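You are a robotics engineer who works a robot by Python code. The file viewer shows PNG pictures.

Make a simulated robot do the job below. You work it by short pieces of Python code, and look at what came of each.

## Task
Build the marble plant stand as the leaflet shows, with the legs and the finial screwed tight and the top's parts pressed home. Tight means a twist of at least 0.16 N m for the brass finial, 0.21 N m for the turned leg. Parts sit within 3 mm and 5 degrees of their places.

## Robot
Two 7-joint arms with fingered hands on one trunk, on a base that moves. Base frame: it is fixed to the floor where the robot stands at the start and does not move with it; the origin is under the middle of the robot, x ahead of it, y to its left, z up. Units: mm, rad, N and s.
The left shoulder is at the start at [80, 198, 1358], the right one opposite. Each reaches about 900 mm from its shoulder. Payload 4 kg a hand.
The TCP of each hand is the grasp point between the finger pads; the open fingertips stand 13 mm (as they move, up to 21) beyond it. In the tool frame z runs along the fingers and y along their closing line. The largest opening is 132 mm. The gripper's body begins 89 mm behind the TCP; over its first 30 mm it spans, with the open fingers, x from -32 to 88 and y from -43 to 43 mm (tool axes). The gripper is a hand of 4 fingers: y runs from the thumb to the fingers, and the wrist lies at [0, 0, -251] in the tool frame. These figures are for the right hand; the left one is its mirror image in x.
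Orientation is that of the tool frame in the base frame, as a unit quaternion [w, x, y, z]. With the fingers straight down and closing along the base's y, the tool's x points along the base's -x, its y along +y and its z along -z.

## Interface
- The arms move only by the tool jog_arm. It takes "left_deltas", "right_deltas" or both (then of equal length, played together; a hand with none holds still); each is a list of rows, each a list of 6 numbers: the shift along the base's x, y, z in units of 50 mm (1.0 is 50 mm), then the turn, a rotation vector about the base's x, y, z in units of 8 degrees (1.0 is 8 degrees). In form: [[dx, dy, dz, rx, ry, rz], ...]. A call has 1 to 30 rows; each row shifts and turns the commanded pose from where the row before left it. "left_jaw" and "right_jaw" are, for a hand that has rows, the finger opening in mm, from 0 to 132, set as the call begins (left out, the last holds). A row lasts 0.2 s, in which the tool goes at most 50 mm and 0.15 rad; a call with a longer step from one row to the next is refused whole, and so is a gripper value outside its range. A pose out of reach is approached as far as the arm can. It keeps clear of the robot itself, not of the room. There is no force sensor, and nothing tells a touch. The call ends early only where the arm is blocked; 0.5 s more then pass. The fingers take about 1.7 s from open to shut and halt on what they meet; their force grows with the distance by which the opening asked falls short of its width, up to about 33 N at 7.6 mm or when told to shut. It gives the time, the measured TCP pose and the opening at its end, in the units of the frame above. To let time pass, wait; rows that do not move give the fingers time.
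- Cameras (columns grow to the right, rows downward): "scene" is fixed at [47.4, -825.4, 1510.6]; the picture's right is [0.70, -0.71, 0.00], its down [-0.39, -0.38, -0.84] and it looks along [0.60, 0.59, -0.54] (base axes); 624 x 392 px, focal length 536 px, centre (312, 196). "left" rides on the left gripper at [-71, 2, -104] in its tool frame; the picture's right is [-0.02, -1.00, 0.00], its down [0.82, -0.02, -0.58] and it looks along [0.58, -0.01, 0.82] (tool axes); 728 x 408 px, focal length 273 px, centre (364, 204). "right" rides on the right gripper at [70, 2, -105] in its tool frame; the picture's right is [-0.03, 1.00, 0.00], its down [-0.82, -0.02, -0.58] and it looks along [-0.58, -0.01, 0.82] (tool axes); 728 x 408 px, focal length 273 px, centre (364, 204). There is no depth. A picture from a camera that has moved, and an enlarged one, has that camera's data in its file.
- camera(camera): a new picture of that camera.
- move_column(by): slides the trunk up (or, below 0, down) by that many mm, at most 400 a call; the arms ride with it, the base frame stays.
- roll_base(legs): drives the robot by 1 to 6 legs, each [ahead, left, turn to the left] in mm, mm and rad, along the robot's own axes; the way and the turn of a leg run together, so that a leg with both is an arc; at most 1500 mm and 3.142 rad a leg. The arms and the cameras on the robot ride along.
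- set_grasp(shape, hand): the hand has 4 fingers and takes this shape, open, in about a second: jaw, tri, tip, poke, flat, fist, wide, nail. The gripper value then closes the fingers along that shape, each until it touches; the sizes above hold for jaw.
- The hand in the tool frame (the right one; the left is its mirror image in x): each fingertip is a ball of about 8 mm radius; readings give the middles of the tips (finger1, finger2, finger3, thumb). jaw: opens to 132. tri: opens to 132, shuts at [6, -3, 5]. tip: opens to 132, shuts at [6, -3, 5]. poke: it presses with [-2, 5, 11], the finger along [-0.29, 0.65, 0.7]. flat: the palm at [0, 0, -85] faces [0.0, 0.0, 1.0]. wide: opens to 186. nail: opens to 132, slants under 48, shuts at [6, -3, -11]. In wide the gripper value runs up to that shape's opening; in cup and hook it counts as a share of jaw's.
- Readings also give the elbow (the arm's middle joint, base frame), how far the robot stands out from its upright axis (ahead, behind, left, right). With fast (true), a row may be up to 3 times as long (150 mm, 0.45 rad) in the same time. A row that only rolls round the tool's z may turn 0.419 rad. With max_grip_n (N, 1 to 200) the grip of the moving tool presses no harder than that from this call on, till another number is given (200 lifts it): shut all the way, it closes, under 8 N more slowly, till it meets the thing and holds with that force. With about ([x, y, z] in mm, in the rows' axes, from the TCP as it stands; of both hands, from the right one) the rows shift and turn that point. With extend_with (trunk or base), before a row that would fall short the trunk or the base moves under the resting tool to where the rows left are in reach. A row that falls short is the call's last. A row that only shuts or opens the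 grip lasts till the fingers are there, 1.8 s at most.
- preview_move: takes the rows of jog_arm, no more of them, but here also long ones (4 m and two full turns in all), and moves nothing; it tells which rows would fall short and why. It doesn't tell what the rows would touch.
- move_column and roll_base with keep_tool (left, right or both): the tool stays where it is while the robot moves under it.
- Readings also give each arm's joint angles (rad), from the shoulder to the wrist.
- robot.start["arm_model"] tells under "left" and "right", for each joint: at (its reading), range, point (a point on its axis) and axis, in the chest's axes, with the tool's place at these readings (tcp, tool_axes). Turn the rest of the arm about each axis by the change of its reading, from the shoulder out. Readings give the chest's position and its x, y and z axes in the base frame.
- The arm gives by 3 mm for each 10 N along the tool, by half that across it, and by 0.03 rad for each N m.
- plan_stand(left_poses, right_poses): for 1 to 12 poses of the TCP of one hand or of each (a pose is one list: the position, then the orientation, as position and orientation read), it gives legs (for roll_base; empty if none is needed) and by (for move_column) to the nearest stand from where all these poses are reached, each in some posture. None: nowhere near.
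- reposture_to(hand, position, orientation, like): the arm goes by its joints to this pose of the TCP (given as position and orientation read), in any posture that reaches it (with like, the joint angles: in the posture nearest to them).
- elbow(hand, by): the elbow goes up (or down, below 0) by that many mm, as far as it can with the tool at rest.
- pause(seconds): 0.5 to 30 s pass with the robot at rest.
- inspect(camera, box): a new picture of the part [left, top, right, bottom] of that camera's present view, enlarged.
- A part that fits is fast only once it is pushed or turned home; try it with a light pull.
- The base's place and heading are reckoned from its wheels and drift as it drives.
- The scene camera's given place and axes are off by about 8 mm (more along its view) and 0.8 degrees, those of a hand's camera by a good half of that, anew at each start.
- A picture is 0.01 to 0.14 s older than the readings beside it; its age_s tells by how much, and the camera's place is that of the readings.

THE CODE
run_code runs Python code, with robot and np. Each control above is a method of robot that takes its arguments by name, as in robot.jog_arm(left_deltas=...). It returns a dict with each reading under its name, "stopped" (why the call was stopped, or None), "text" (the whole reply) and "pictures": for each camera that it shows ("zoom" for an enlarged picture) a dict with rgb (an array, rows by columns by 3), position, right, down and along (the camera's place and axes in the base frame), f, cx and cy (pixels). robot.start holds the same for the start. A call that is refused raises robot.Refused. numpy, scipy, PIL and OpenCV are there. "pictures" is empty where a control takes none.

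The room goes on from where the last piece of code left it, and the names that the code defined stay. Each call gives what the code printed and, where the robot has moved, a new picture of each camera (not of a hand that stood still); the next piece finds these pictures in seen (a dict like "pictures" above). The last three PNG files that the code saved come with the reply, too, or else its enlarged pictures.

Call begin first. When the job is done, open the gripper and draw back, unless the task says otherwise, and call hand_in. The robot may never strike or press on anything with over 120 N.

Request:
begin()

```text
The code runs in /workdir/runs/start0.
time_s: 0.0
left_position: [350.9, 165.8, 1017.6]
left_orientation: [0.0, -0.001, 1.0, -0.001]
left_width: 131.6
left_shape: jaw
left_fingertips: [[-18.1, 74.1, 5.2], [18.1, 74.3, 4.7], [17.8, -74.4, 4.7], [-17.9, -74.2, 4.9]]
left_joint angles: [-0.115, -1.023, 1.66, 1.426, 1.848, 2.861, -2.749]
left_elbow: [66.0, 201.5, 1156.7]
right_position: [365.0, -133.3, 1017.8]
right_orientation: [0.002, 0.0, 1.0, 0.0]
right_width: 131.9
right_shape: jaw
right_fingertips: [[17.5, 74.6, 4.7], [-18.1, 74.1, 5.3], [-17.9, -74.1, 5.1], [17.8, -74.5, 4.2]]
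right_joint angles: [-0.222, -0.93, 1.66, 1.333, 1.847, 2.861, 0.497]
right_elbow: [85.6, -194.4, 1157.3]
trunk travel left (down, up): [-767.0, 73.0]
robot x, y, heading: [1.0, 1.5, -0.001]
stands out: [446.0, 275.0, 275.0, 291.0]
chest position: [1.6, -0.1, 1357.0]
chest axes: [[1.0, 0.0, -0.0008], [0.0, 1.0, -0.0001], [0.0008, 0.0001, 1.0]]
at 0 s; pictures: scene, right, left
```

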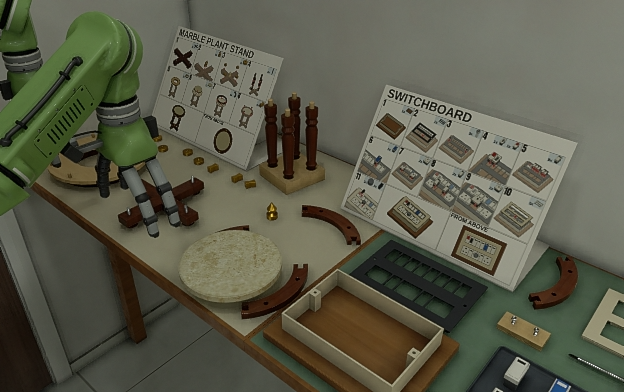

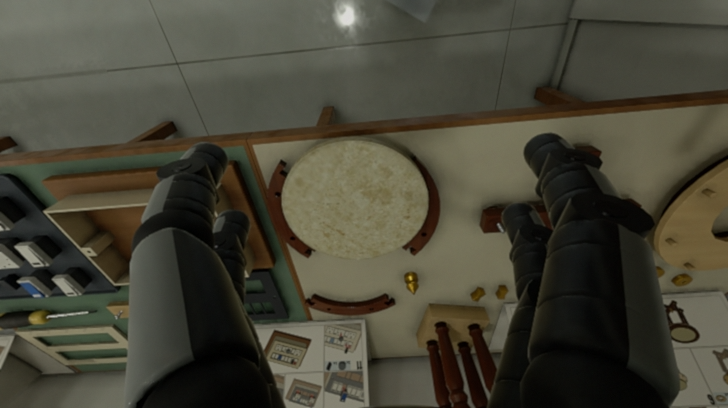

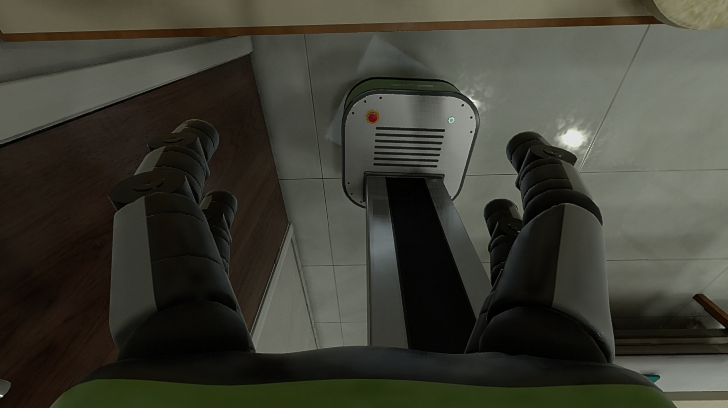

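```python
from PIL import Image
import json
print(robot.start.keys())
print(robot.start['arm_model'])
r=robot.inspect(camera='scene',box=[150,20,290,175])
Image.fromarray(r['pictures']['zoom']['rgb']).save('leaf.png')
print({k:v for k,v in r['pictures']['zoom'].items() if k!='rgb'}, r['pictures']['zoom']['rgb'].shape)
print(r['text'])
```

```text
dict_keys(['stopped', 'text', 'time_s', 'left_position', 'left_orientation', 'left_width', 'left_shape', 'left_fingertips', 'left_joint angles', 'left_elbow', 'right_position', 'right_orientation', 'right_width', 'right_shape', 'right_fingertips', 'right_joint angles', 'right_elbow', 'trunk travel left (down, up)', 'robot x, y, heading', 'stands out', 'chest position', 'chest axes', 'pictures', 'arm_model'])
{'left': {'at': [-0.11519, -1.02241, 1.65998, 1.42576, 1.84848, 2.8599, -2.74854], 'range': [[-1.8675, 1.8675], [-1.15192, 2.16421], [-0.45379, 1.65806], [0.03491, 2.56563], [-2.86234, 2.86234], [-2.86234, 2.86234], [-3.00197, 3.00197]], 'point': [[78.8, 197.5, 100.3], [78.9, 197.5, 0.2], [-63.4, 213.9, -87.4], [64.8, 199.1, -200.8], [167.1, 187.3, -186.3], [348.7, 166.3, -88.1], [348.9, 166.2, -158.1]], 'axis': [[-0.0008, -0.0001, 1.0], [-0.1149, -0.9934, -0.0001], [-0.1149, -0.9934, -0.0001], [-0.1149, -0.9934, -0.0001], [-0.8749, 0.1013, -0.4736], [-0.8021, 0.3316, 0.4966], [-0.0038, 0.0016, 1.0]], 'slides': [False, False, False, False, False, False, False], 'tcp': [349.6, 165.9, -339.4], 'tool_axes': [[-1.0, -0.0011, -0.0038], [-0.0011, 1.0, -0.0016], [0.0038, -0.0016, -1.0]]}, 'right': {'at': [-0.22078, -0.92956, 1.65998, 1.33308, 1.84708, 2.8599, 0.49707], 'range': [[-1.8675, 1.8675], [-1.15192, 2.16421], [-0.45379, 1.65806], [0.03491, 2.56563], [-2.86234, 2.86234], [-2.86234, 2.86234], [-3.00197, 3.00197]], 'point':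 [[78.8, -197.6, 100.2], [78.9, -197.6, 0.2], [-52.3, -227.1, -100.4], [83.3, -196.6, -201.3], [183.8, -174.1, -186.8], [362.1, -134.1, -88.5], [362.4, -134.0, -158.5]], 'axis': [[0.0008, 0.0001, -1.0], [0.219, -0.9757, 0.0001], [0.219, -0.9757, 0.0001], [0.219, -0.9757, 0.0001], [0.8593, 0.1929, 0.4738], [0.7632, 0.4133, -0.4967], [0.004, 0.0009, -1.0]], 'slides': [False, False, False, False, False, False, False], 'tcp': [363.1, -133.8, -339.8], 'tool_axes': [[-1.0, 0.0001, -0.004], [0.0001, 1.0, 0.0009], [0.004, 0.0009, -1.0]]}}
{'position': array([  47.4, -825.4, 1510.6]), 'right': array([ 0.703 , -0.7112,  0.    ]), 'down': array([-0.3857, -0.3812, -0.8402]), 'along': array([ 0.5976,  0.5906, -0.5423]), 'f': 1354.8, 'cx': 544.7, 'cy': 445.1, 'age_s': 0.127} (392, 624, 3)
2.53 times; it has an f, cx and cy of its own
at 0 s; pictures: leaf.png
```

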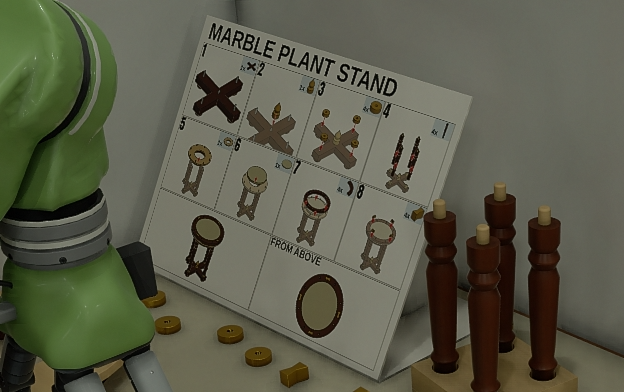

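```python
def zoom(cam,box,name,scale=2):
    r=robot.inspect(camera=cam,box=box)
    p=r['pictures']['zoom']
    im=Image.fromarray(p['rgb'])
    if scale!=1: im=im.resize((int(im.width*scale),int(im.height*scale)),Image.LANCZOS)
    im.save(name)
    return p
z1=zoom('scene',[165,35,235,79],'a.png')
z2=zoom('scene',[215,45,285,100],'b.png')
z3=zoom('scene',[160,68,265,134],'c.png')
```

```text
at 0 s; pictures: a.png, b.png, c.png
```

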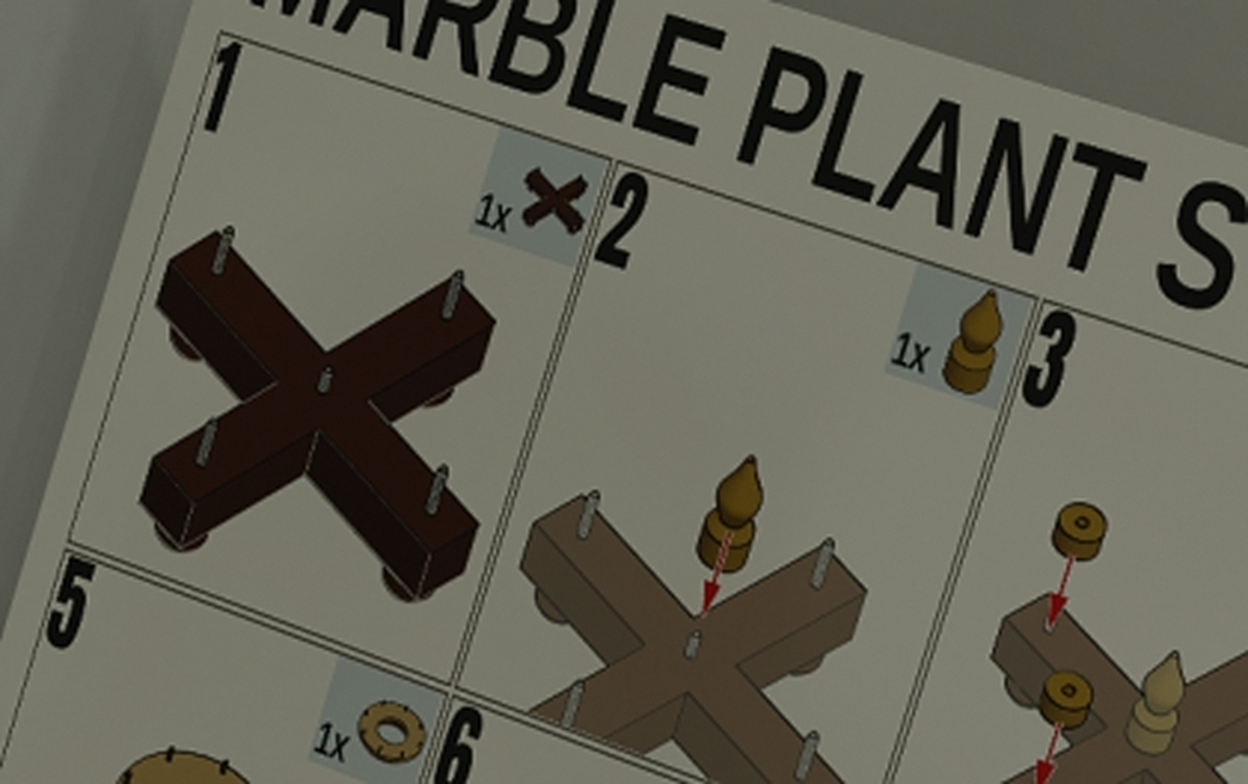

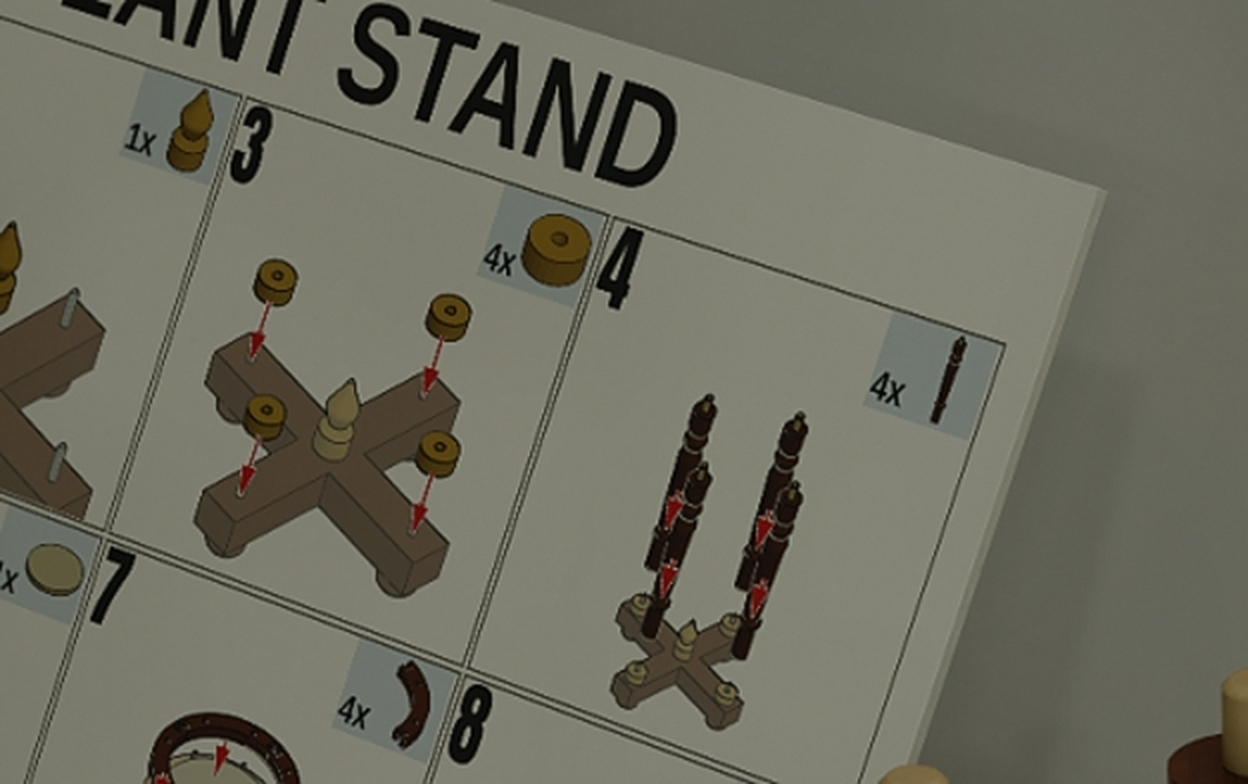

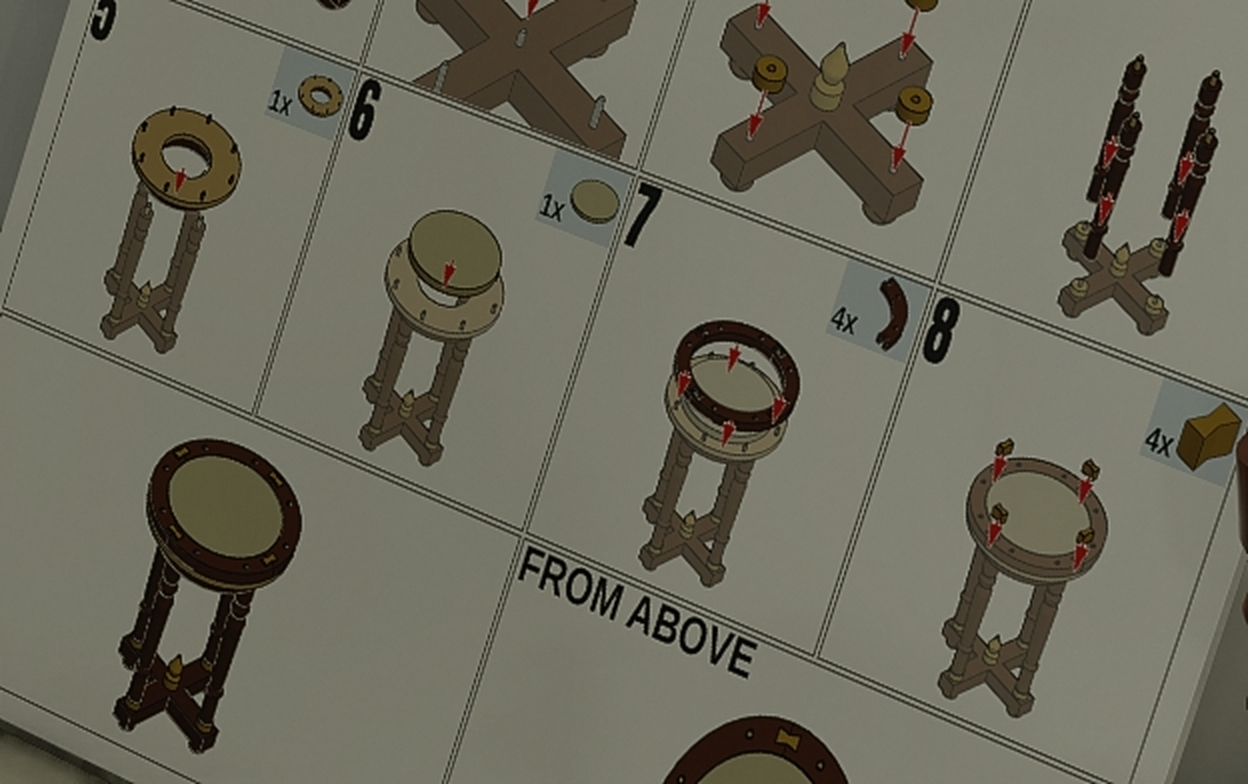

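```python
z1=zoom('scene',[30,110,240,242],'a.png')
z2=zoom('scene',[170,190,380,322],'b.png')
z3=zoom('scene',[195,112,265,156],'c.png')
```

```text
at 0 s; pictures: a.png, b.png, c.png
```

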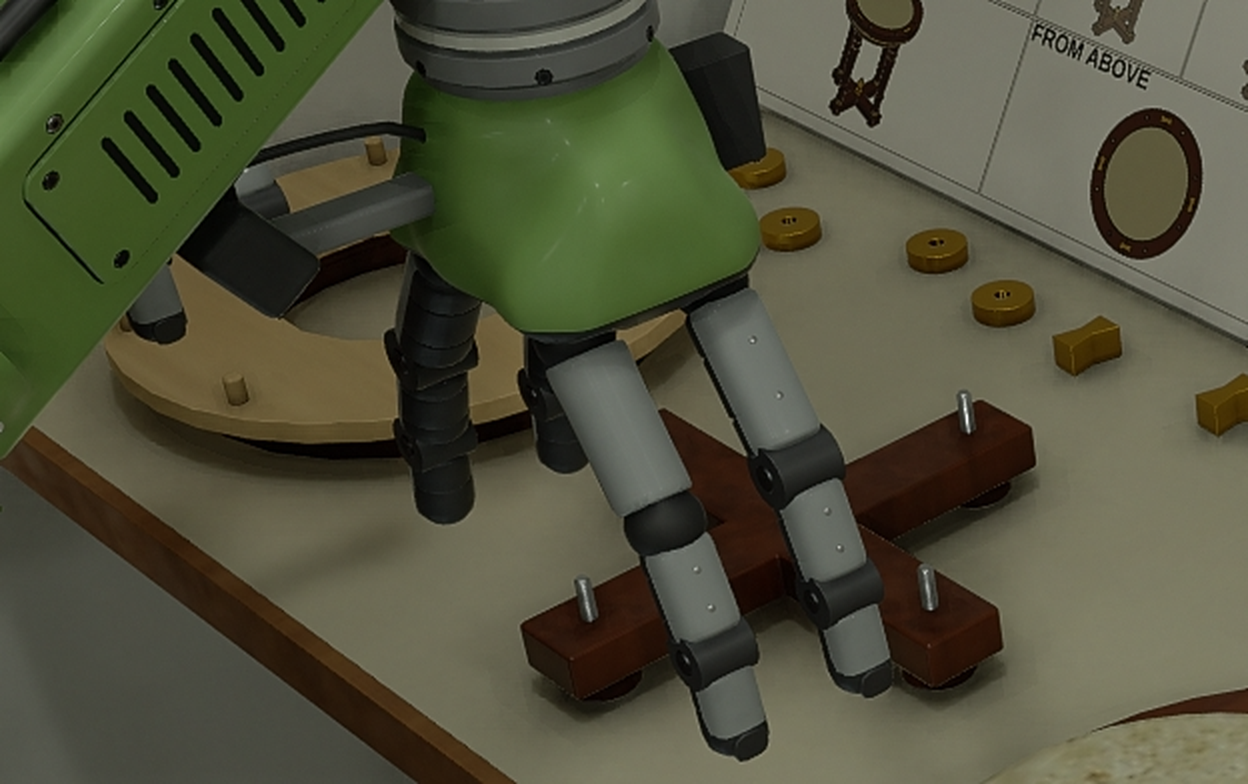

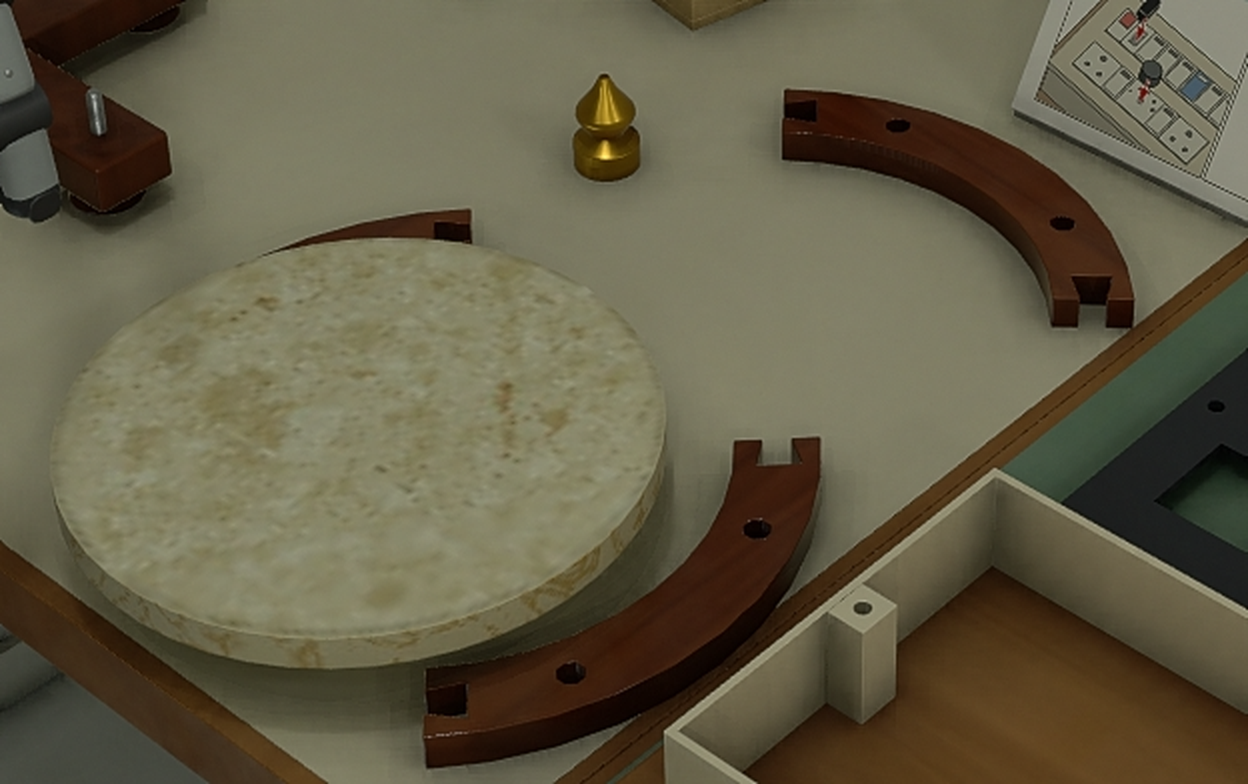

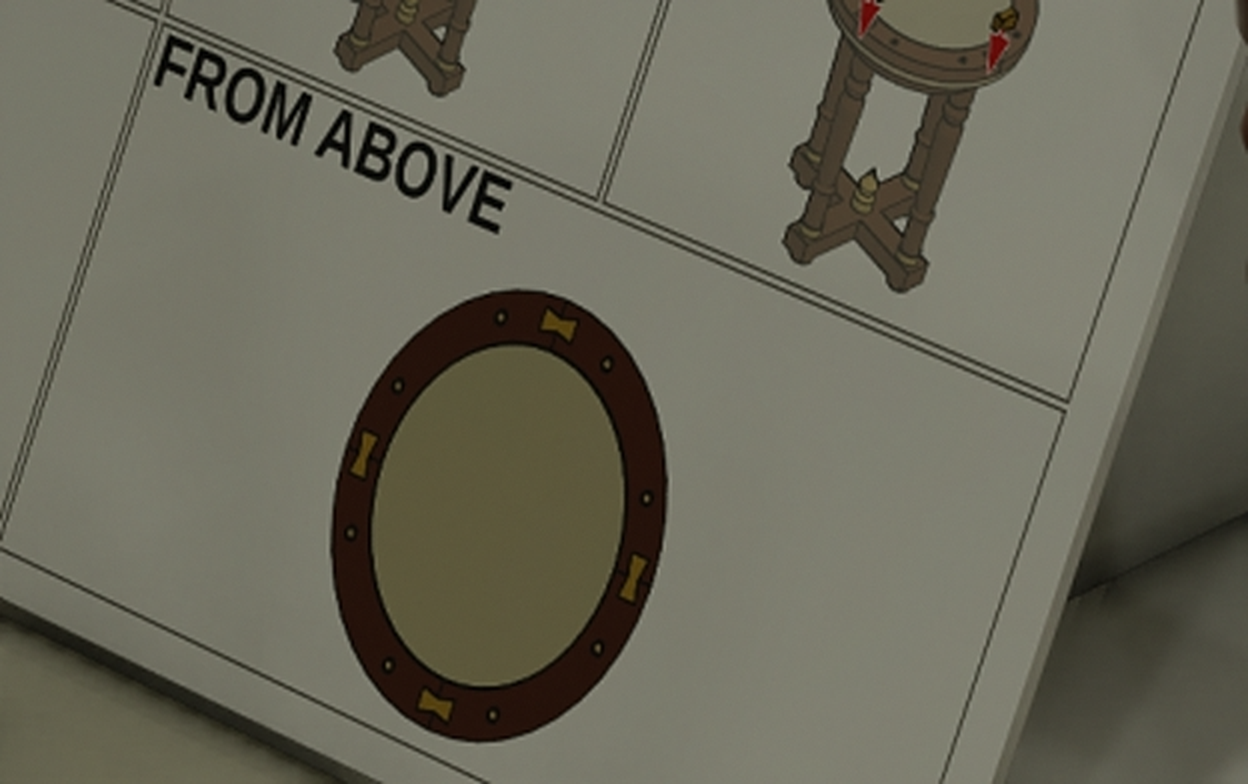

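```python
from scipy.spatial.transform import Rotation as Rot
import cv2, time
np.set_printoptions(precision=2,suppress=True,linewidth=160)
def ray(p,u,v):
    d=np.array(p['along'])+np.array(p['right'])*(u-p['cx'])/p['f']+np.array(p['down'])*(v-p['cy'])/p['f']
    return np.array(p['position'],float),d/np.linalg.norm(d)
def onz(p,u,v,z):
    o,d=ray(p,u,v); return o+d*(z-o[2])/d[2]
def proj(p,X):
    X=np.array(X,float)-np.array(p['position'])
    z=X@np.array(p['along'])
    return np.stack([p['cx']+p['f']*(X@np.array(p['right']))/z,p['cy']+p['f']*(X@np.array(p['down']))/z],-1)
def tri(*obs):
    A=np.zeros((3,3));b=np.zeros(3)
    for p,u,v in obs:
        o,d=ray(p,u,v);M=np.eye(3)-np.outer(d,d);A+=M;b+=M@o
    X=np.linalg.solve(A,b)
    res=[]
    for p,u,v in obs:
        o,d=ray(p,u,v);res.append(np.linalg.norm(np.cross(X-o,d)))
    return X,np.array(res)
S=robot.start['pictures']['scene'];R0=robot.start['pictures']['right']
print(tri((S,271.5,202.5),(R0,413,294)))
print(tri((S,244,337),(R0,247,139)))
for k in ('scene','right','left'):
    print(k,{a:b for a,b in robot.start['pictures'][k].items() if a!='rgb'})
z1=zoom('right',[240,110,540,340],'a.png')
z2=zoom('scene',[480,230,624,330],'b.png')
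z3=zoom('scene',[200,85,360,215],'c.png')
```

```text
(array([691.7 , -58.47, 840.23]), array([7.98, 7.98]))
(array([ 425.02, -282.94,  796.55]), array([2.58, 2.58]))
scene {'position': array([  47.4, -825.4, 1510.6]), 'right': array([ 0.7 , -0.71,  0.  ]), 'down': array([-0.39, -0.38, -0.84]), 'along': array([ 0.6 ,  0.59, -0.54]), 'f': 535.7, 'cx': 312.0, 'cy': 196.0, 'age_s': 0.127}
right {'position': array([ 295.2, -132.6, 1121.2]), 'right': array([ 0.03,  1.  , -0.  ]), 'down': array([ 0.82, -0.02,  0.58]), 'along': array([ 0.58, -0.02, -0.82]), 'f': 272.8, 'cx': 364.0, 'cy': 204.0, 'age_s': 0.127}
left {'position': array([ 422.8,  168.4, 1120.8]), 'right': array([ 0.03, -1.  ,  0.  ]), 'down': array([-0.82, -0.02,  0.58]), 'along': array([-0.57, -0.02, -0.82]), 'f': 272.8, 'cx': 364.0, 'cy': 204.0, 'age_s': 0.119}
at 0 s; pictures: a.png, b.png, c.png
```

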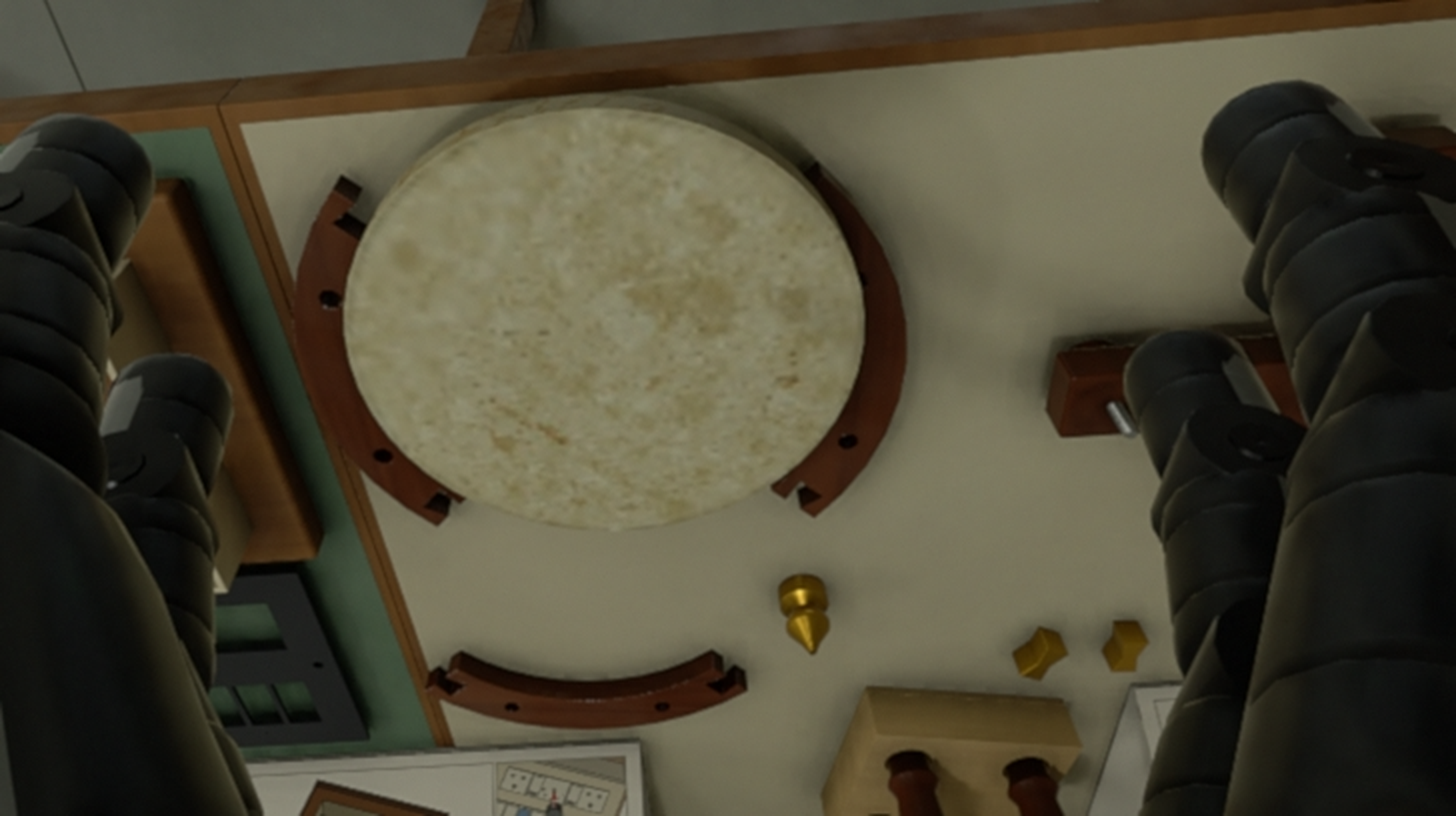

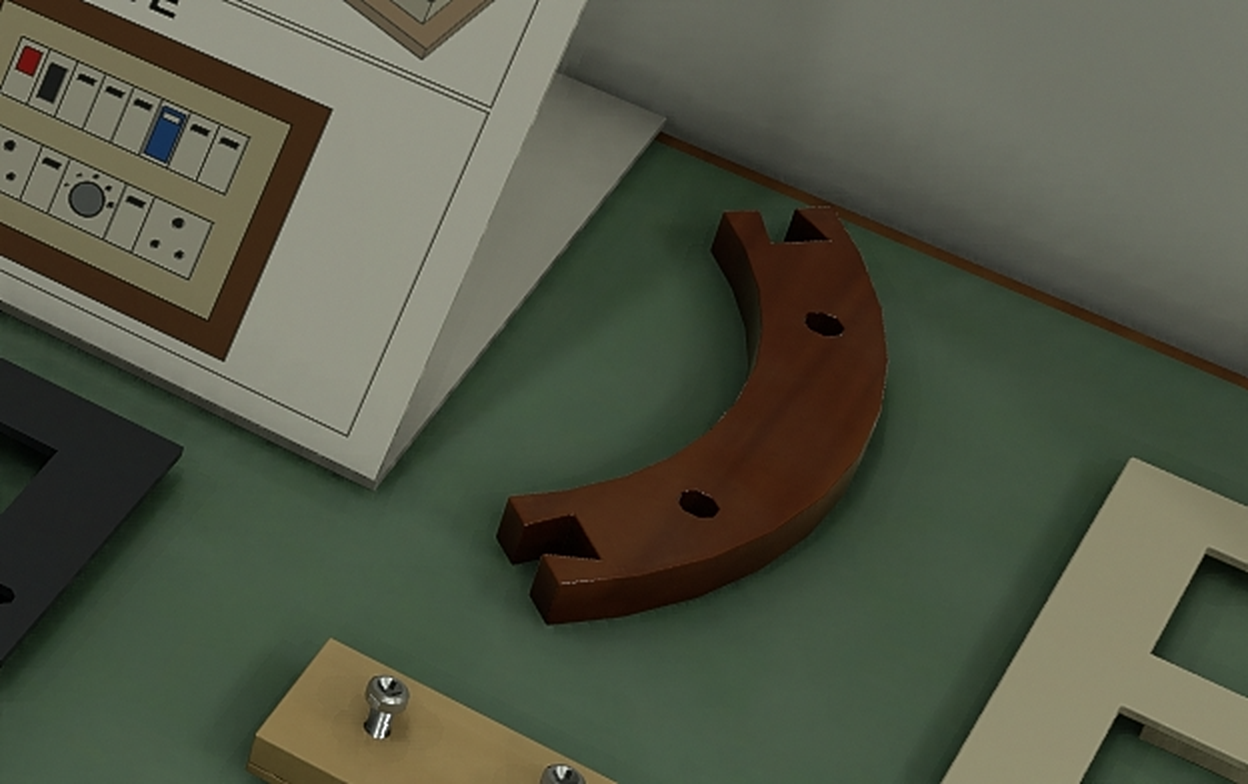

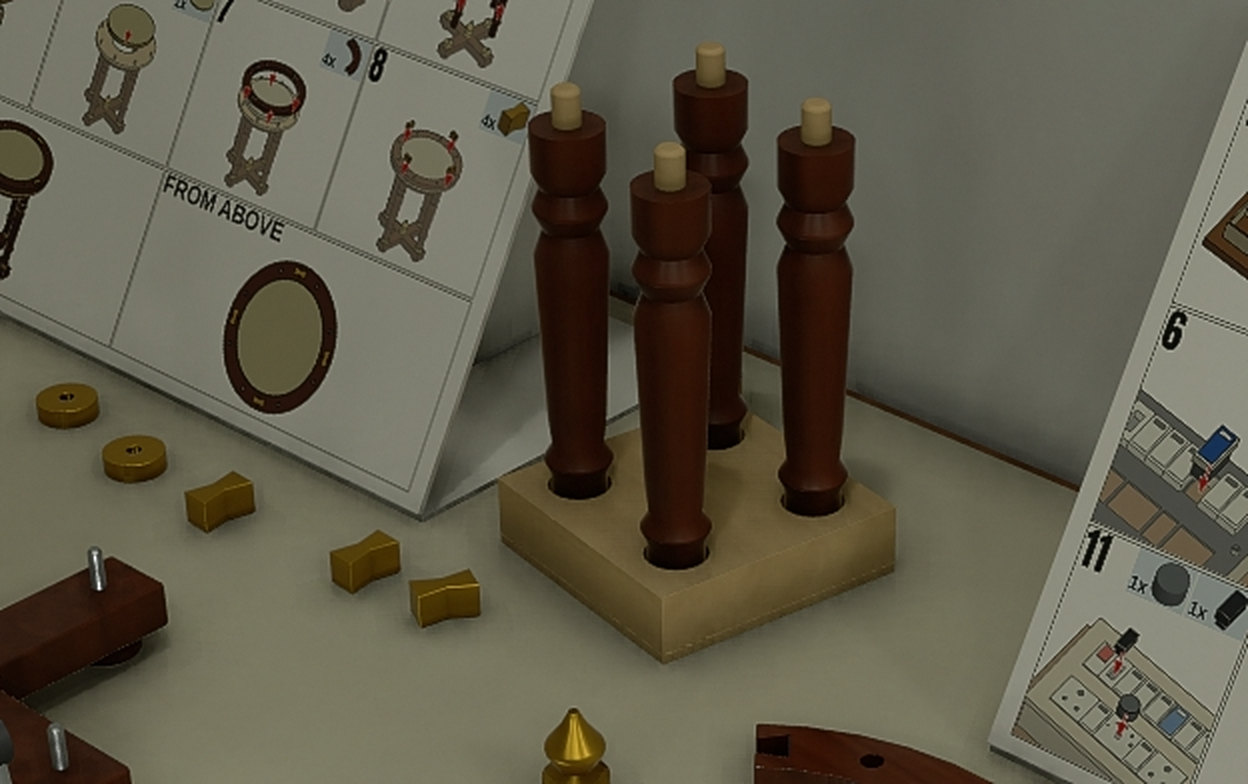

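```python
for n,(u,v,z) in dict(finial=(272,218,797),cross=(161,203,830),ring=(95,158,830),marble=(231,264,835),legblk=(292,172,825),seg4=(560,285,812),key1=(228,149+0,797),tl=(30,182,797),tr=(549,247,797),collar=(188,153,800)).items():
    print(n,onz(S,u,v,z))
def q2R(q): return Rot.from_quat([q[1],q[2],q[3],q[0]])
def R2q(R):
    q=R.as_quat(); return [float(q[3]),float(q[0]),float(q[1]),float(q[2])]
ST=dict(robot.start)
def upd(r):
    for k,v in r.items():
        if k not in('pictures',): ST[k]=v
    if r.get('stopped'): print('STOPPED:',r['stopped'])
    return r
def pos(h): return np.array(ST[h+'_position'],float)
def rot(h): return q2R(ST[h+'_orientation'])
def down(yaw):
    # fingers straight down; yaw (deg) about base z, 0 = tool x along -x, tool y along +y
    return Rot.from_euler('z',yaw,degrees=True)*q2R([0,0,1,0])
r=upd(robot.move_column(by=70))
print(r['text'])
```

```text
finial [702.19 -48.4  797.  ]
cross [532.56 141.58 830.  ]
ring [527.06 451.67 830.  ]
marble [ 507.91 -148.97  835.  ]
legblk [847.08  36.23 825.  ]
seg4 [ 927.42 -622.53  812.  ]
key1 [841.14 294.78 797.  ]
tl [373.26 511.65 797.  ]
tr [1047.23 -550.57  797.  ]
collar [744.5  350.54 800.  ]
time_s: 1.4
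left_position: [351.1, 166.4, 1087.4]
left_orientation: [0.0, -0.001, 1.0, -0.001]
left_width: 131.6
left_shape: jaw
left_fingertips: [[-18.1, 74.1, 5.2], [18.1, 74.3, 4.7], [17.8, -74.4, 4.7], [-17.9, -74.2, 4.9]]
left_joint angles: [-0.113, -1.03, 1.679, 1.414, 1.848, 2.861, -2.751]
left_elbow: [66.2, 200.0, 1228.0]
right_position: [364.3, -134.8, 1086.0]
right_orientation: [0.002, 0.0, 1.0, 0.0]
right_width: 131.9
right_shape: jaw
right_fingertips: [[17.5, 74.6, 4.7], [-18.1, 74.1, 5.3], [-17.9, -74.1, 5.1], [17.8, -74.5, 4.2]]
right_joint angles: [-0.22, -0.937, 1.677, 1.321, 1.847, 2.861, 0.497]
right_elbow: [86.1, -199.0, 1224.1]
trunk travel left (down, up): [-837.0, 3.0]
robot x, y, heading: [1.0, 1.5, -0.001]
stands out: [447.0, 275.0, 275.0, 291.0]
chest position: [0.5, 0.6, 1425.1]
chest axes: [[1.0, 0.0, -0.001], [0.0, 1.0, -0.0001], [0.001, 0.0001, 1.0]]
at 1 s; pictures: scene, right, left
```

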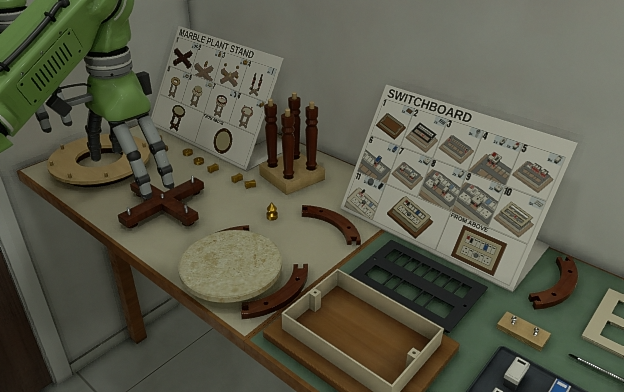

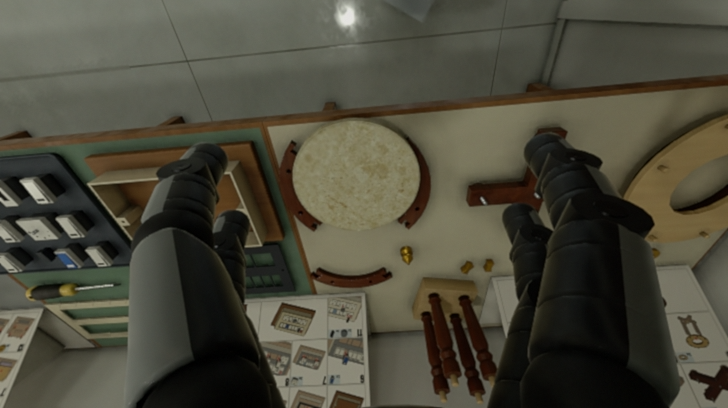

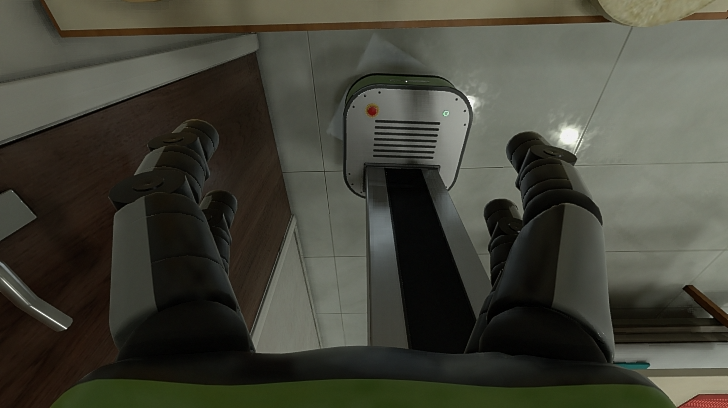

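```python
AM=robot.start['arm_model']
def fk(h,q,full=False):
    m=AM[h];T=np.eye(4);pts=[]
    for i in range(7):
        a=np.array(m['axis'][i]);a=a/np.linalg.norm(a);p=np.array(m['point'][i])
        pts.append((T@np.r_[p,1])[:3])
        R=Rot.from_rotvec(a*(q[i]-m['at'][i])).as_matrix()
        Ti=np.eye(4);Ti[:3,:3]=R;Ti[:3,3]=p-R@p
        T=T@Ti
    P=(T@np.r_[m['tcp'],1])[:3];Rm=T[:3,:3]@np.array(m['tool_axes']).T
    return (P,Rm,pts) if full else (P,Rm)
print(fk('left',ST['left_joint angles'])[0]+ST['chest position'],pos('left'))
CMD={h:[pos(h),rot(h)] for h in('left','right')}
def mkrows(p0,R0,p1,R1,step=40,astep=0.14,n=None):
    dp=np.array(p1,float)-p0;rv=(R1*R0.inv()).as_rotvec()
    if n is None: n=max(1,int(np.ceil(np.linalg.norm(dp)/step-1e-9)),int(np.ceil(np.linalg.norm(rv)/astep-1e-9)))
    return [list(map(float,np.r_[dp/n/50,np.degrees(rv)/n/8])) for _ in range(n)]
def rep(h):
    e=pos(h)-CMD[h][0];er=np.degrees((rot(h)*CMD[h][1].inv()).as_rotvec())
    print(h,'pos',pos(h),'err',e,'rerr',er,'w',ST[h+'_width'],'q',np.round(ST[h+'_joint angles'],2))
def sync(h): CMD[h]=[pos(h),rot(h)]
def jog(h,rows,jaw=None,**kw):
    r=None
    for i in range(0,len(rows),30):
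        a={h+'_deltas':rows[i:i+30]}
        if jaw is not None: a[h+'_jaw']=float(jaw)
        r=upd(robot.jog_arm(**a,**kw))
        for w in rows[i:i+30]:
            CMD[h][0]=CMD[h][0]+np.array(w[:3])*50
            CMD[h][1]=Rot.from_rotvec(np.radians(np.array(w[3:])*8))*CMD[h][1]
        if r.get('stopped'):
            print(r['text'][:600]); break
    return r
def go(h,p=None,R=None,jaw=None,step=40,astep=0.14,quiet=False,**kw):
    if p is None:p=CMD[h][0]
    if R is None:R=CMD[h][1]
    r=jog(h,mkrows(CMD[h][0],CMD[h][1],p,R,step,astep),jaw,**kw)
    if not quiet: rep(h)
    return r
def pv(h,p=None,R=None):
    if p is None:p=CMD[h][0]
    if R is None:R=CMD[h][1]
    rows=mkrows(CMD[h][0],CMD[h][1],p,R,45,0.14)
    if len(rows)>30: rows=mkrows(CMD[h][0],CMD[h][1],p,R,n=30)
    r=robot.preview_move(**{h+'_deltas':rows});print(r['text']);return r
pv('left',[430,250,1087],down(-90))
pv('left',[430,250,1087],down(90))
```

```text
[ 350.67  166.91 1088.18] [ 351.1  166.4 1087.4]
left hand would fall short: row 3, 4, 5, 6, 7, 8, 9, 10, 11, 12 (row 3: joint 3, 7 at its end (1 is at the shoulder); short by 8.0 mm and 0.105 rad; another posture of the arm reaches the last pose; with extend_with the robot looks for a place from which the rows are in reach)
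left fingertips at the last pose, as now bent (base frame): [[504.0, 232.0, 1083.0], [504.0, 268.0, 1083.0], [356.0, 268.0, 1083.0], [356.0, 232.0, 1083.0]]
every row is in reach
left fingertips at the last pose, as now bent (base frame): [[356.0, 268.0, 1083.0], [356.0, 232.0, 1083.0], [504.0, 232.0, 1083.0], [504.0, 268.0, 1083.0]]
at 1 s; pictures: scene
```

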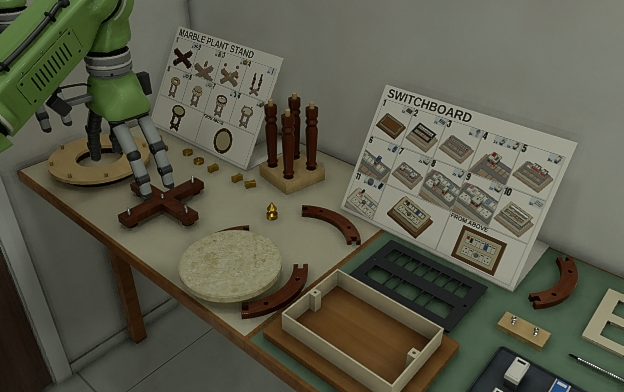

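```python
go('left',[420,280,1087],down(90))
go('left',[450,330,1087],down(180))
print(ST['text'])
```

```text
left pos [ 391.9  234.5 1088.5] err [-28.1 -45.5   1.5] rerr [  0.08  -0.08 -35.74] w 131.6 q [ 0.12 -0.82  1.67  1.22  1.83  2.88 -2.05]
left pos [ 393.1  234.5 1087.8] err [-56.9 -95.5   0.8] rerr [   0.14   -0.14 -125.23] w 131.6 q [ 0.12 -0.82  1.67  1.21  1.83  2.88 -2.05]
time_s: 4.6
left_position: [393.1, 234.5, 1087.8]
left_orientation: [0.001, -0.46, 0.888, -0.001]
left_width: 131.6
left_shape: jaw
left_fingertips: [[-18.1, 74.1, 5.2], [18.1, 74.3, 4.7], [17.8, -74.4, 4.7], [-17.9, -74.2, 4.9]]
left_joint angles: [0.119, -0.82, 1.672, 1.213, 1.827, 2.88, -2.046]
left_elbow: [107.5, 199.9, 1226.2]
left hand out of reach, approached as far as the arm can: row 1 (row 1: the arm would meet the robot's body; short by 5.0 mm and 0.122 rad)
right_position: [364.3, -134.7, 1086.3]
right_orientation: [0.002, 0.0, 1.0, 0.0]
right_width: 131.9
right_shape: jaw
right_fingertips: [[17.5, 74.6, 4.7], [-18.1, 74.1, 5.3], [-17.9, -74.1, 5.1], [17.8, -74.5, 4.2]]
right_joint angles: [-0.22, -0.939, 1.679, 1.321, 1.847, 2.861, 0.497]
right_elbow: [86.1, -199.0, 1224.1]
left joints allow a turn about the tool's z of: [0.873, 0.0]
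trunk travel left (down, up): [-837.0, 3.0]
robot x, y, heading: [1.0, 1.5, -0.001]
stands out: [475.0, 275.0, 319.0, 291.0]
chest position: [0.5, 0.7, 1425.1]
chest axes: [[1.0, 0.0, -0.001], [0.0, 1.0, -0.0002], [0.001, 0.0002, 1.0]]
at 5 s; pictures: scene, left
```

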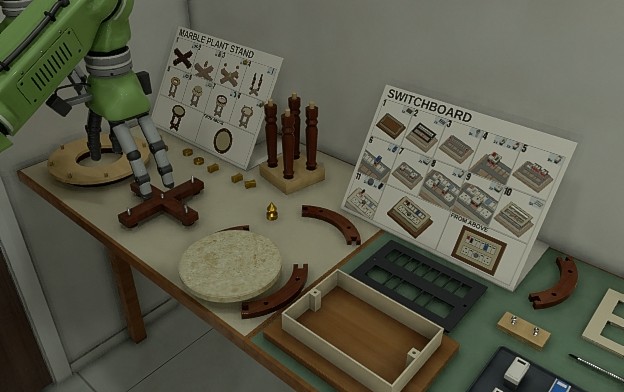

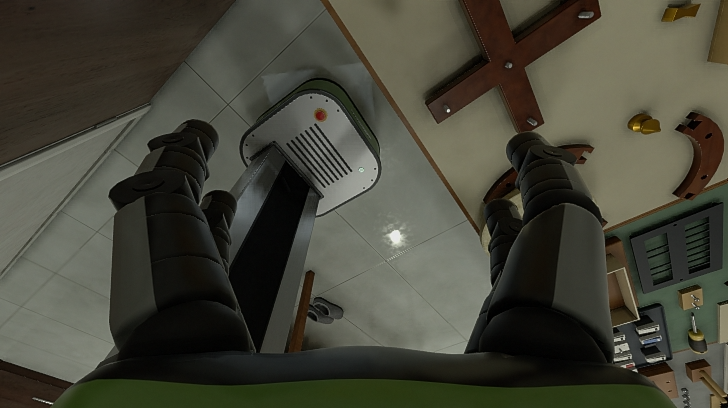

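```python
sync('left')
zoom('scene',[0,0,210,132],'a.png')
print([k for k in ST.keys()])
for p in ([500,300,1087],[500,300,1000],[600,300,1000]):
    print(p)
    rows=mkrows(pos('left'),rot('left'),p,rot('left'),45)+mkrows(np.array(p),rot('left'),p,down(180),45,0.14)
    print(robot.preview_move(left_deltas=rows)['text'])
```

```text
['stopped', 'text', 'time_s', 'left_position', 'left_orientation', 'left_width', 'left_shape', 'left_fingertips', 'left_joint angles', 'left_elbow', 'right_position', 'right_orientation', 'right_width', 'right_shape', 'right_fingertips', 'right_joint angles', 'right_elbow', 'trunk travel left (down, up)', 'robot x, y, heading', 'stands out', 'chest position', 'chest axes', 'pictures', 'arm_model', 'left hand out of reach, approached as far as the arm can', "left joints allow a turn about the tool's z of"]
[500, 300, 1087]
left hand would fall short: row 1, 2, 3, 4, 6, 10, 12, 13, 14 (row 1: the arm would meet the robot's body; short by 42.0 mm and 0.0 rad; another posture of the arm reaches the last pose; with extend_with the robot looks for a place from which the rows are in reach)
left fingertips at the last pose, as now bent (base frame): [[481.0, 226.0, 1082.0], [517.0, 226.0, 1082.0], [517.0, 374.0, 1082.0], [481.0, 374.0, 1082.0]]
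[500, 300, 1000]
left hand would fall short: row 1, 2, 3, 4, 13, 14 (row 1: the arm would meet the robot's body; short by 38.0 mm and 0.0 rad; another posture of the arm reaches the last pose; with extend_with the robot looks for a place from which the rows are in reach)
left fingertips at the last pose, as now bent (base frame): [[481.0, 226.0, 996.0], [517.0, 226.0, 995.0], [517.0, 374.0, 995.0], [481.0, 374.0, 995.0]]
[600, 300, 1000]
left hand would fall short: row 1, 2 (row 1: the arm would meet the robot's body; short by 39.0 mm and 0.0 rad; another posture of the arm reaches the last pose; with extend_with the robot looks for a place from which the rows are in reach)
left fingertips at the last pose, as now bent (base frame): [[582.0, 226.0, 996.0], [618.0, 226.0, 995.0], [617.0, 374.0, 995.0], [581.0, 374.0, 995.0]]
at 5 s; pictures: scene, a.png
```

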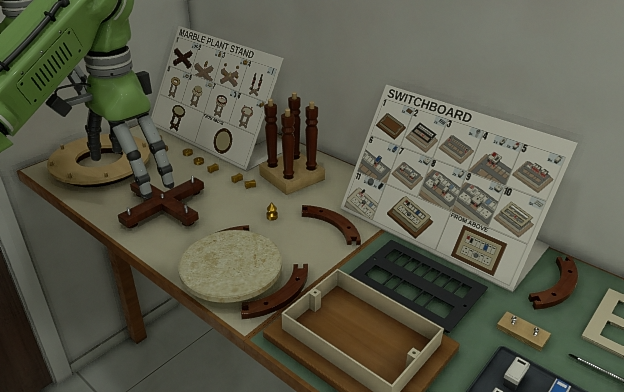

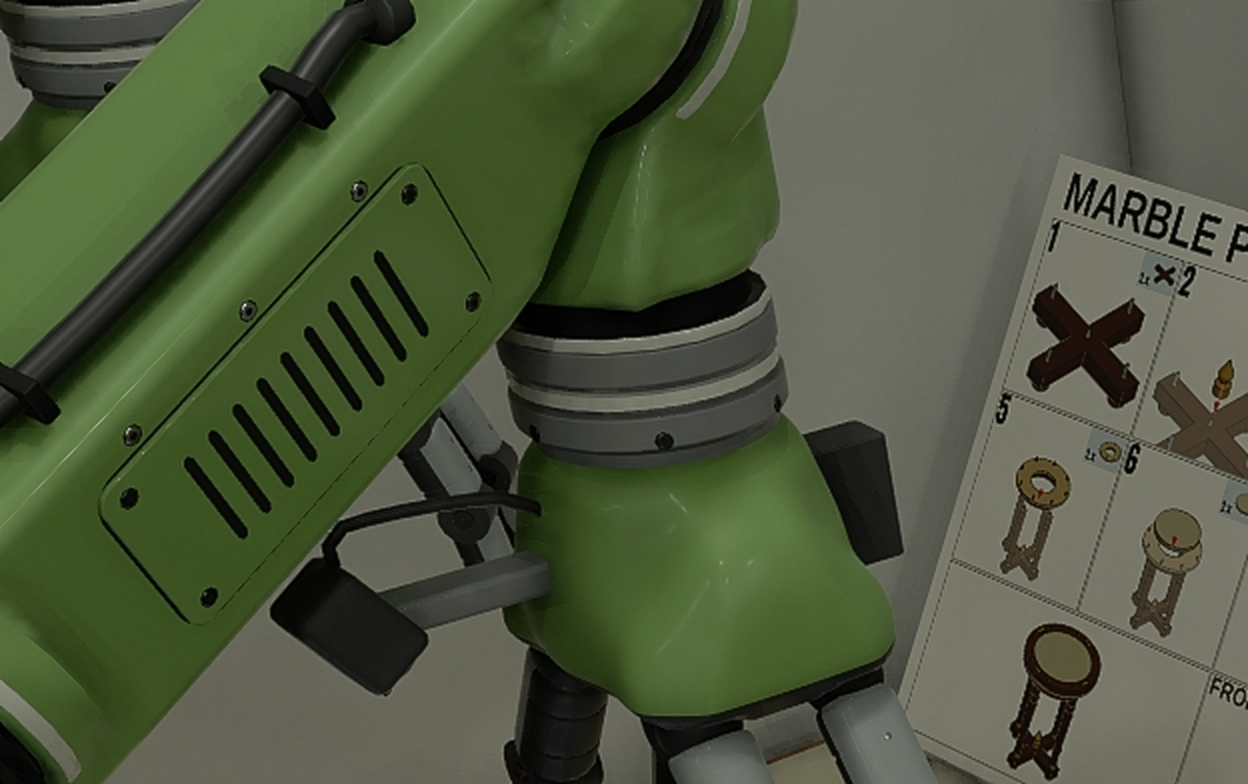

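```python
from scipy.optimize import least_squares
def ik(h,P,R,q0,chest=None,wq=1e-3,extra=None):
    chest=np.array(ST['chest position']) if chest is None else np.array(chest)
    rg=np.array(AM[h]['range']);q0=np.clip(q0,rg[:,0]+1e-3,rg[:,1]-1e-3)
    def f(q):
        p,Rm=fk(h,q)
        e=np.r_[(p+chest-P),300*Rot.from_matrix(Rm@R.as_matrix().T).as_rotvec(),wq*(q-q0)]
        if extra is not None: e=np.r_[e,extra(q)]
        return e
    s=least_squares(f,q0,bounds=(rg[:,0],rg[:,1]))
    return s.x,np.linalg.norm(s.fun[:6])
# planar analysis: forearm pitch range vs wrist (r,z) relative to the shoulder
h='right';m=AM[h]
import itertools
q=np.array(m['at']);rg=np.array(m['range'])
tab={}
g2=np.linspace(*rg[1],60);g3=np.linspace(*rg[2],40);g4=np.linspace(*rg[3],50)
P=np.array(m['point']);ex=np.array([0.9757,0.219,0])
pl=lambda v:complex(v@ex,v[2])
l1=pl(P[2]-P[1]);l2=pl(P[3]-P[2]);l3=pl(P[5]-P[3]);fa=pl(np.array(m['axis'][4]))
A,B,C=np.meshgrid(g2-q[1],g3-q[2],g4-q[3],indexing='ij')
W=l1*np.exp(1j*A)+l2*np.exp(1j*(A+B))+l3*np.exp(1j*(A+B+C));FP=np.degrees(np.angle(fa*np.exp(1j*(A+B+C))))
print('rows: tcp z (trunk top), cols: radial distance from shoulder; forearm pitch min..max')
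for z in (800,850,900,950,1000,1050,1100,1150):
    s=''
    for r_ in (200,250,300,350,400,450,500,550,600):
        k=np.abs(W-complex(r_,z+251-1425))<10
        s+=' %4d..%4d'%(FP[k].min(),FP[k].max()) if k.any() else '      -    '
    print(z,s)
```

```text
rows: tcp z (trunk top), cols: radial distance from shoulder; forearm pitch min..max
800   -29..  -3  -28..   0  -30..   0  -26..   1  -25..   0  -25..  -5  -41.. -11      -          -    
850   -12..   8  -17..   8  -18..   9  -20..  10  -19..   7  -19..   5  -18..  -2  -35.. -10      -    
900     0..  17   -8..  17   -7..  18   -9..  19  -13..  16  -13..  14  -12..   9  -17..   1      -    
950     7..  26    2..  29    1..  30    2..  28   -2..  25   -7..  23   -6..  18   -9..  10  -25..   0
1000    16..  38   11..  39   12..  39   10..  37    6..  35    0..  29    0..  24   -2..  19  -22..   8
1050    25..  50   20..  51   21..  49   20..  46   15..  44    7..  38    5..  33    3..  25   -1..  17
1100    35..  63   29..  64   31..  61   29..  56   24..  50   17..  45   11..  39    9..  31    4..  23
1150    41..  79   42..  76   40..  71   38..  65   33..  60   25..  51   18..  46   15..  38   10..  29
at 5 s; pictures: none, as the robot has not moved
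```

```python
def jog(h,rows,jaw=None,**kw):
    r=None
    for i in range(0,len(rows),30):
        a={h+'_deltas':rows[i:i+30]}
        if jaw is not None: a[h+'_jaw']=float(jaw)
        r=upd(robot.jog_arm(**a,**kw))
        for w in rows[i:i+30]:
            CMD[h][0]=CMD[h][0]+np.array(w[:3])*50
            CMD[h][1]=Rot.from_rotvec(np.radians(np.array(w[3:])*8))*CMD[h][1]
        bad=[l for l in r['text'].split('\n') if 'out of reach' in l or 'blocked' in l or 'short' in l]
        r['bad']=bool(bad or r.get('stopped'))
        if r['bad']:
            print('!!',r.get('stopped'),bad); sync(h); break
    return r
def fpitch(h):
    p,R,pts=fk(h,ST[h+'_joint angles'],True);d=pts[5]-pts[4];return np.degrees(np.arcsin(d[2]/np.linalg.norm(d)))
go('left',None,down(20))
go('left',[500,330,1030],down(20))
r=upd(robot.elbow(hand='left',by=100));print(r['text']);print(fpitch('left'))
pv('left',None,down(179))
```

```text
!! None ["left hand out of reach, approached as far as the arm can: row 1 (row 1: the arm would meet the robot's body; short by 1.0 mm and 0.122 rad)"]
left pos [ 393.1  234.1 1087.5] err [0. 0. 0.] rerr [0. 0. 0.] w 131.6 q [ 0.12 -0.82  1.67  1.21  1.83  2.88 -2.05]
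!! None ["left hand out of reach, approached as far as the arm can: row 1 (row 1: the arm would meet the robot's body; short by 32.0 mm and 0.122 rad)"]
left pos [ 393.2  234.  1087.6] err [0. 0. 0.] rerr [0. 0. 0.] w 131.6 q [ 0.12 -0.82  1.67  1.21  1.83  2.88 -2.05]
time_s: 6.0
left_position: [393.2, 234.0, 1087.7]
left_orientation: [-0.001, -0.457, 0.889, 0.001]
left_width: 131.6
left_shape: jaw
left_fingertips: [[-18.1, 74.1, 5.2], [18.1, 74.3, 4.7], [17.8, -74.4, 4.7], [-17.9, -74.2, 4.9]]
left_joint angles: [0.117, -0.82, 1.674, 1.21, 1.829, 2.878, -2.051]
left_elbow: [107.5, 199.9, 1226.2]
left hand out of reach, approached as far as the arm can: row 1
right_position: [364.3, -134.7, 1086.3]
right_orientation: [0.002, 0.0, 1.0, 0.0]
right_width: 131.9
right_shape: jaw
right_fingertips: [[17.5, 74.6, 4.7], [-18.1, 74.1, 5.3], [-17.9, -74.1, 5.1], [17.8, -74.5, 4.2]]
right_joint angles: [-0.22, -0.939, 1.679, 1.321, 1.847, 2.861, 0.497]
right_elbow: [86.1, -199.0, 1224.1]
trunk travel left (down, up): [-837.0, 3.0]
robot x, y, heading: [1.0, 1.5, -0.001]
stands out: [475.0, 275.0, 319.0, 291.0]
chest position: [0.5, 0.7, 1425.1]
chest axes: [[1.0, 0.0, -0.001], [0.0, 1.0, -0.0002], [0.001, 0.0002, 1.0]]
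28.28317450448981
left hand would fall short: row 1, 2 (row 1: the arm would meet the robot's body; short by 0.0 mm and 0.105 rad; another posture of the arm reaches the last pose; with extend_with the robot looks for a place from which the rows are in reach)
left fingertips at the last pose, as now bent (base frame): [[371.0, 161.0, 1083.0], [407.0, 160.0, 1083.0], [410.0, 308.0, 1083.0], [374.0, 309.0, 1083.0]]
at 6 s; pictures: scene
```

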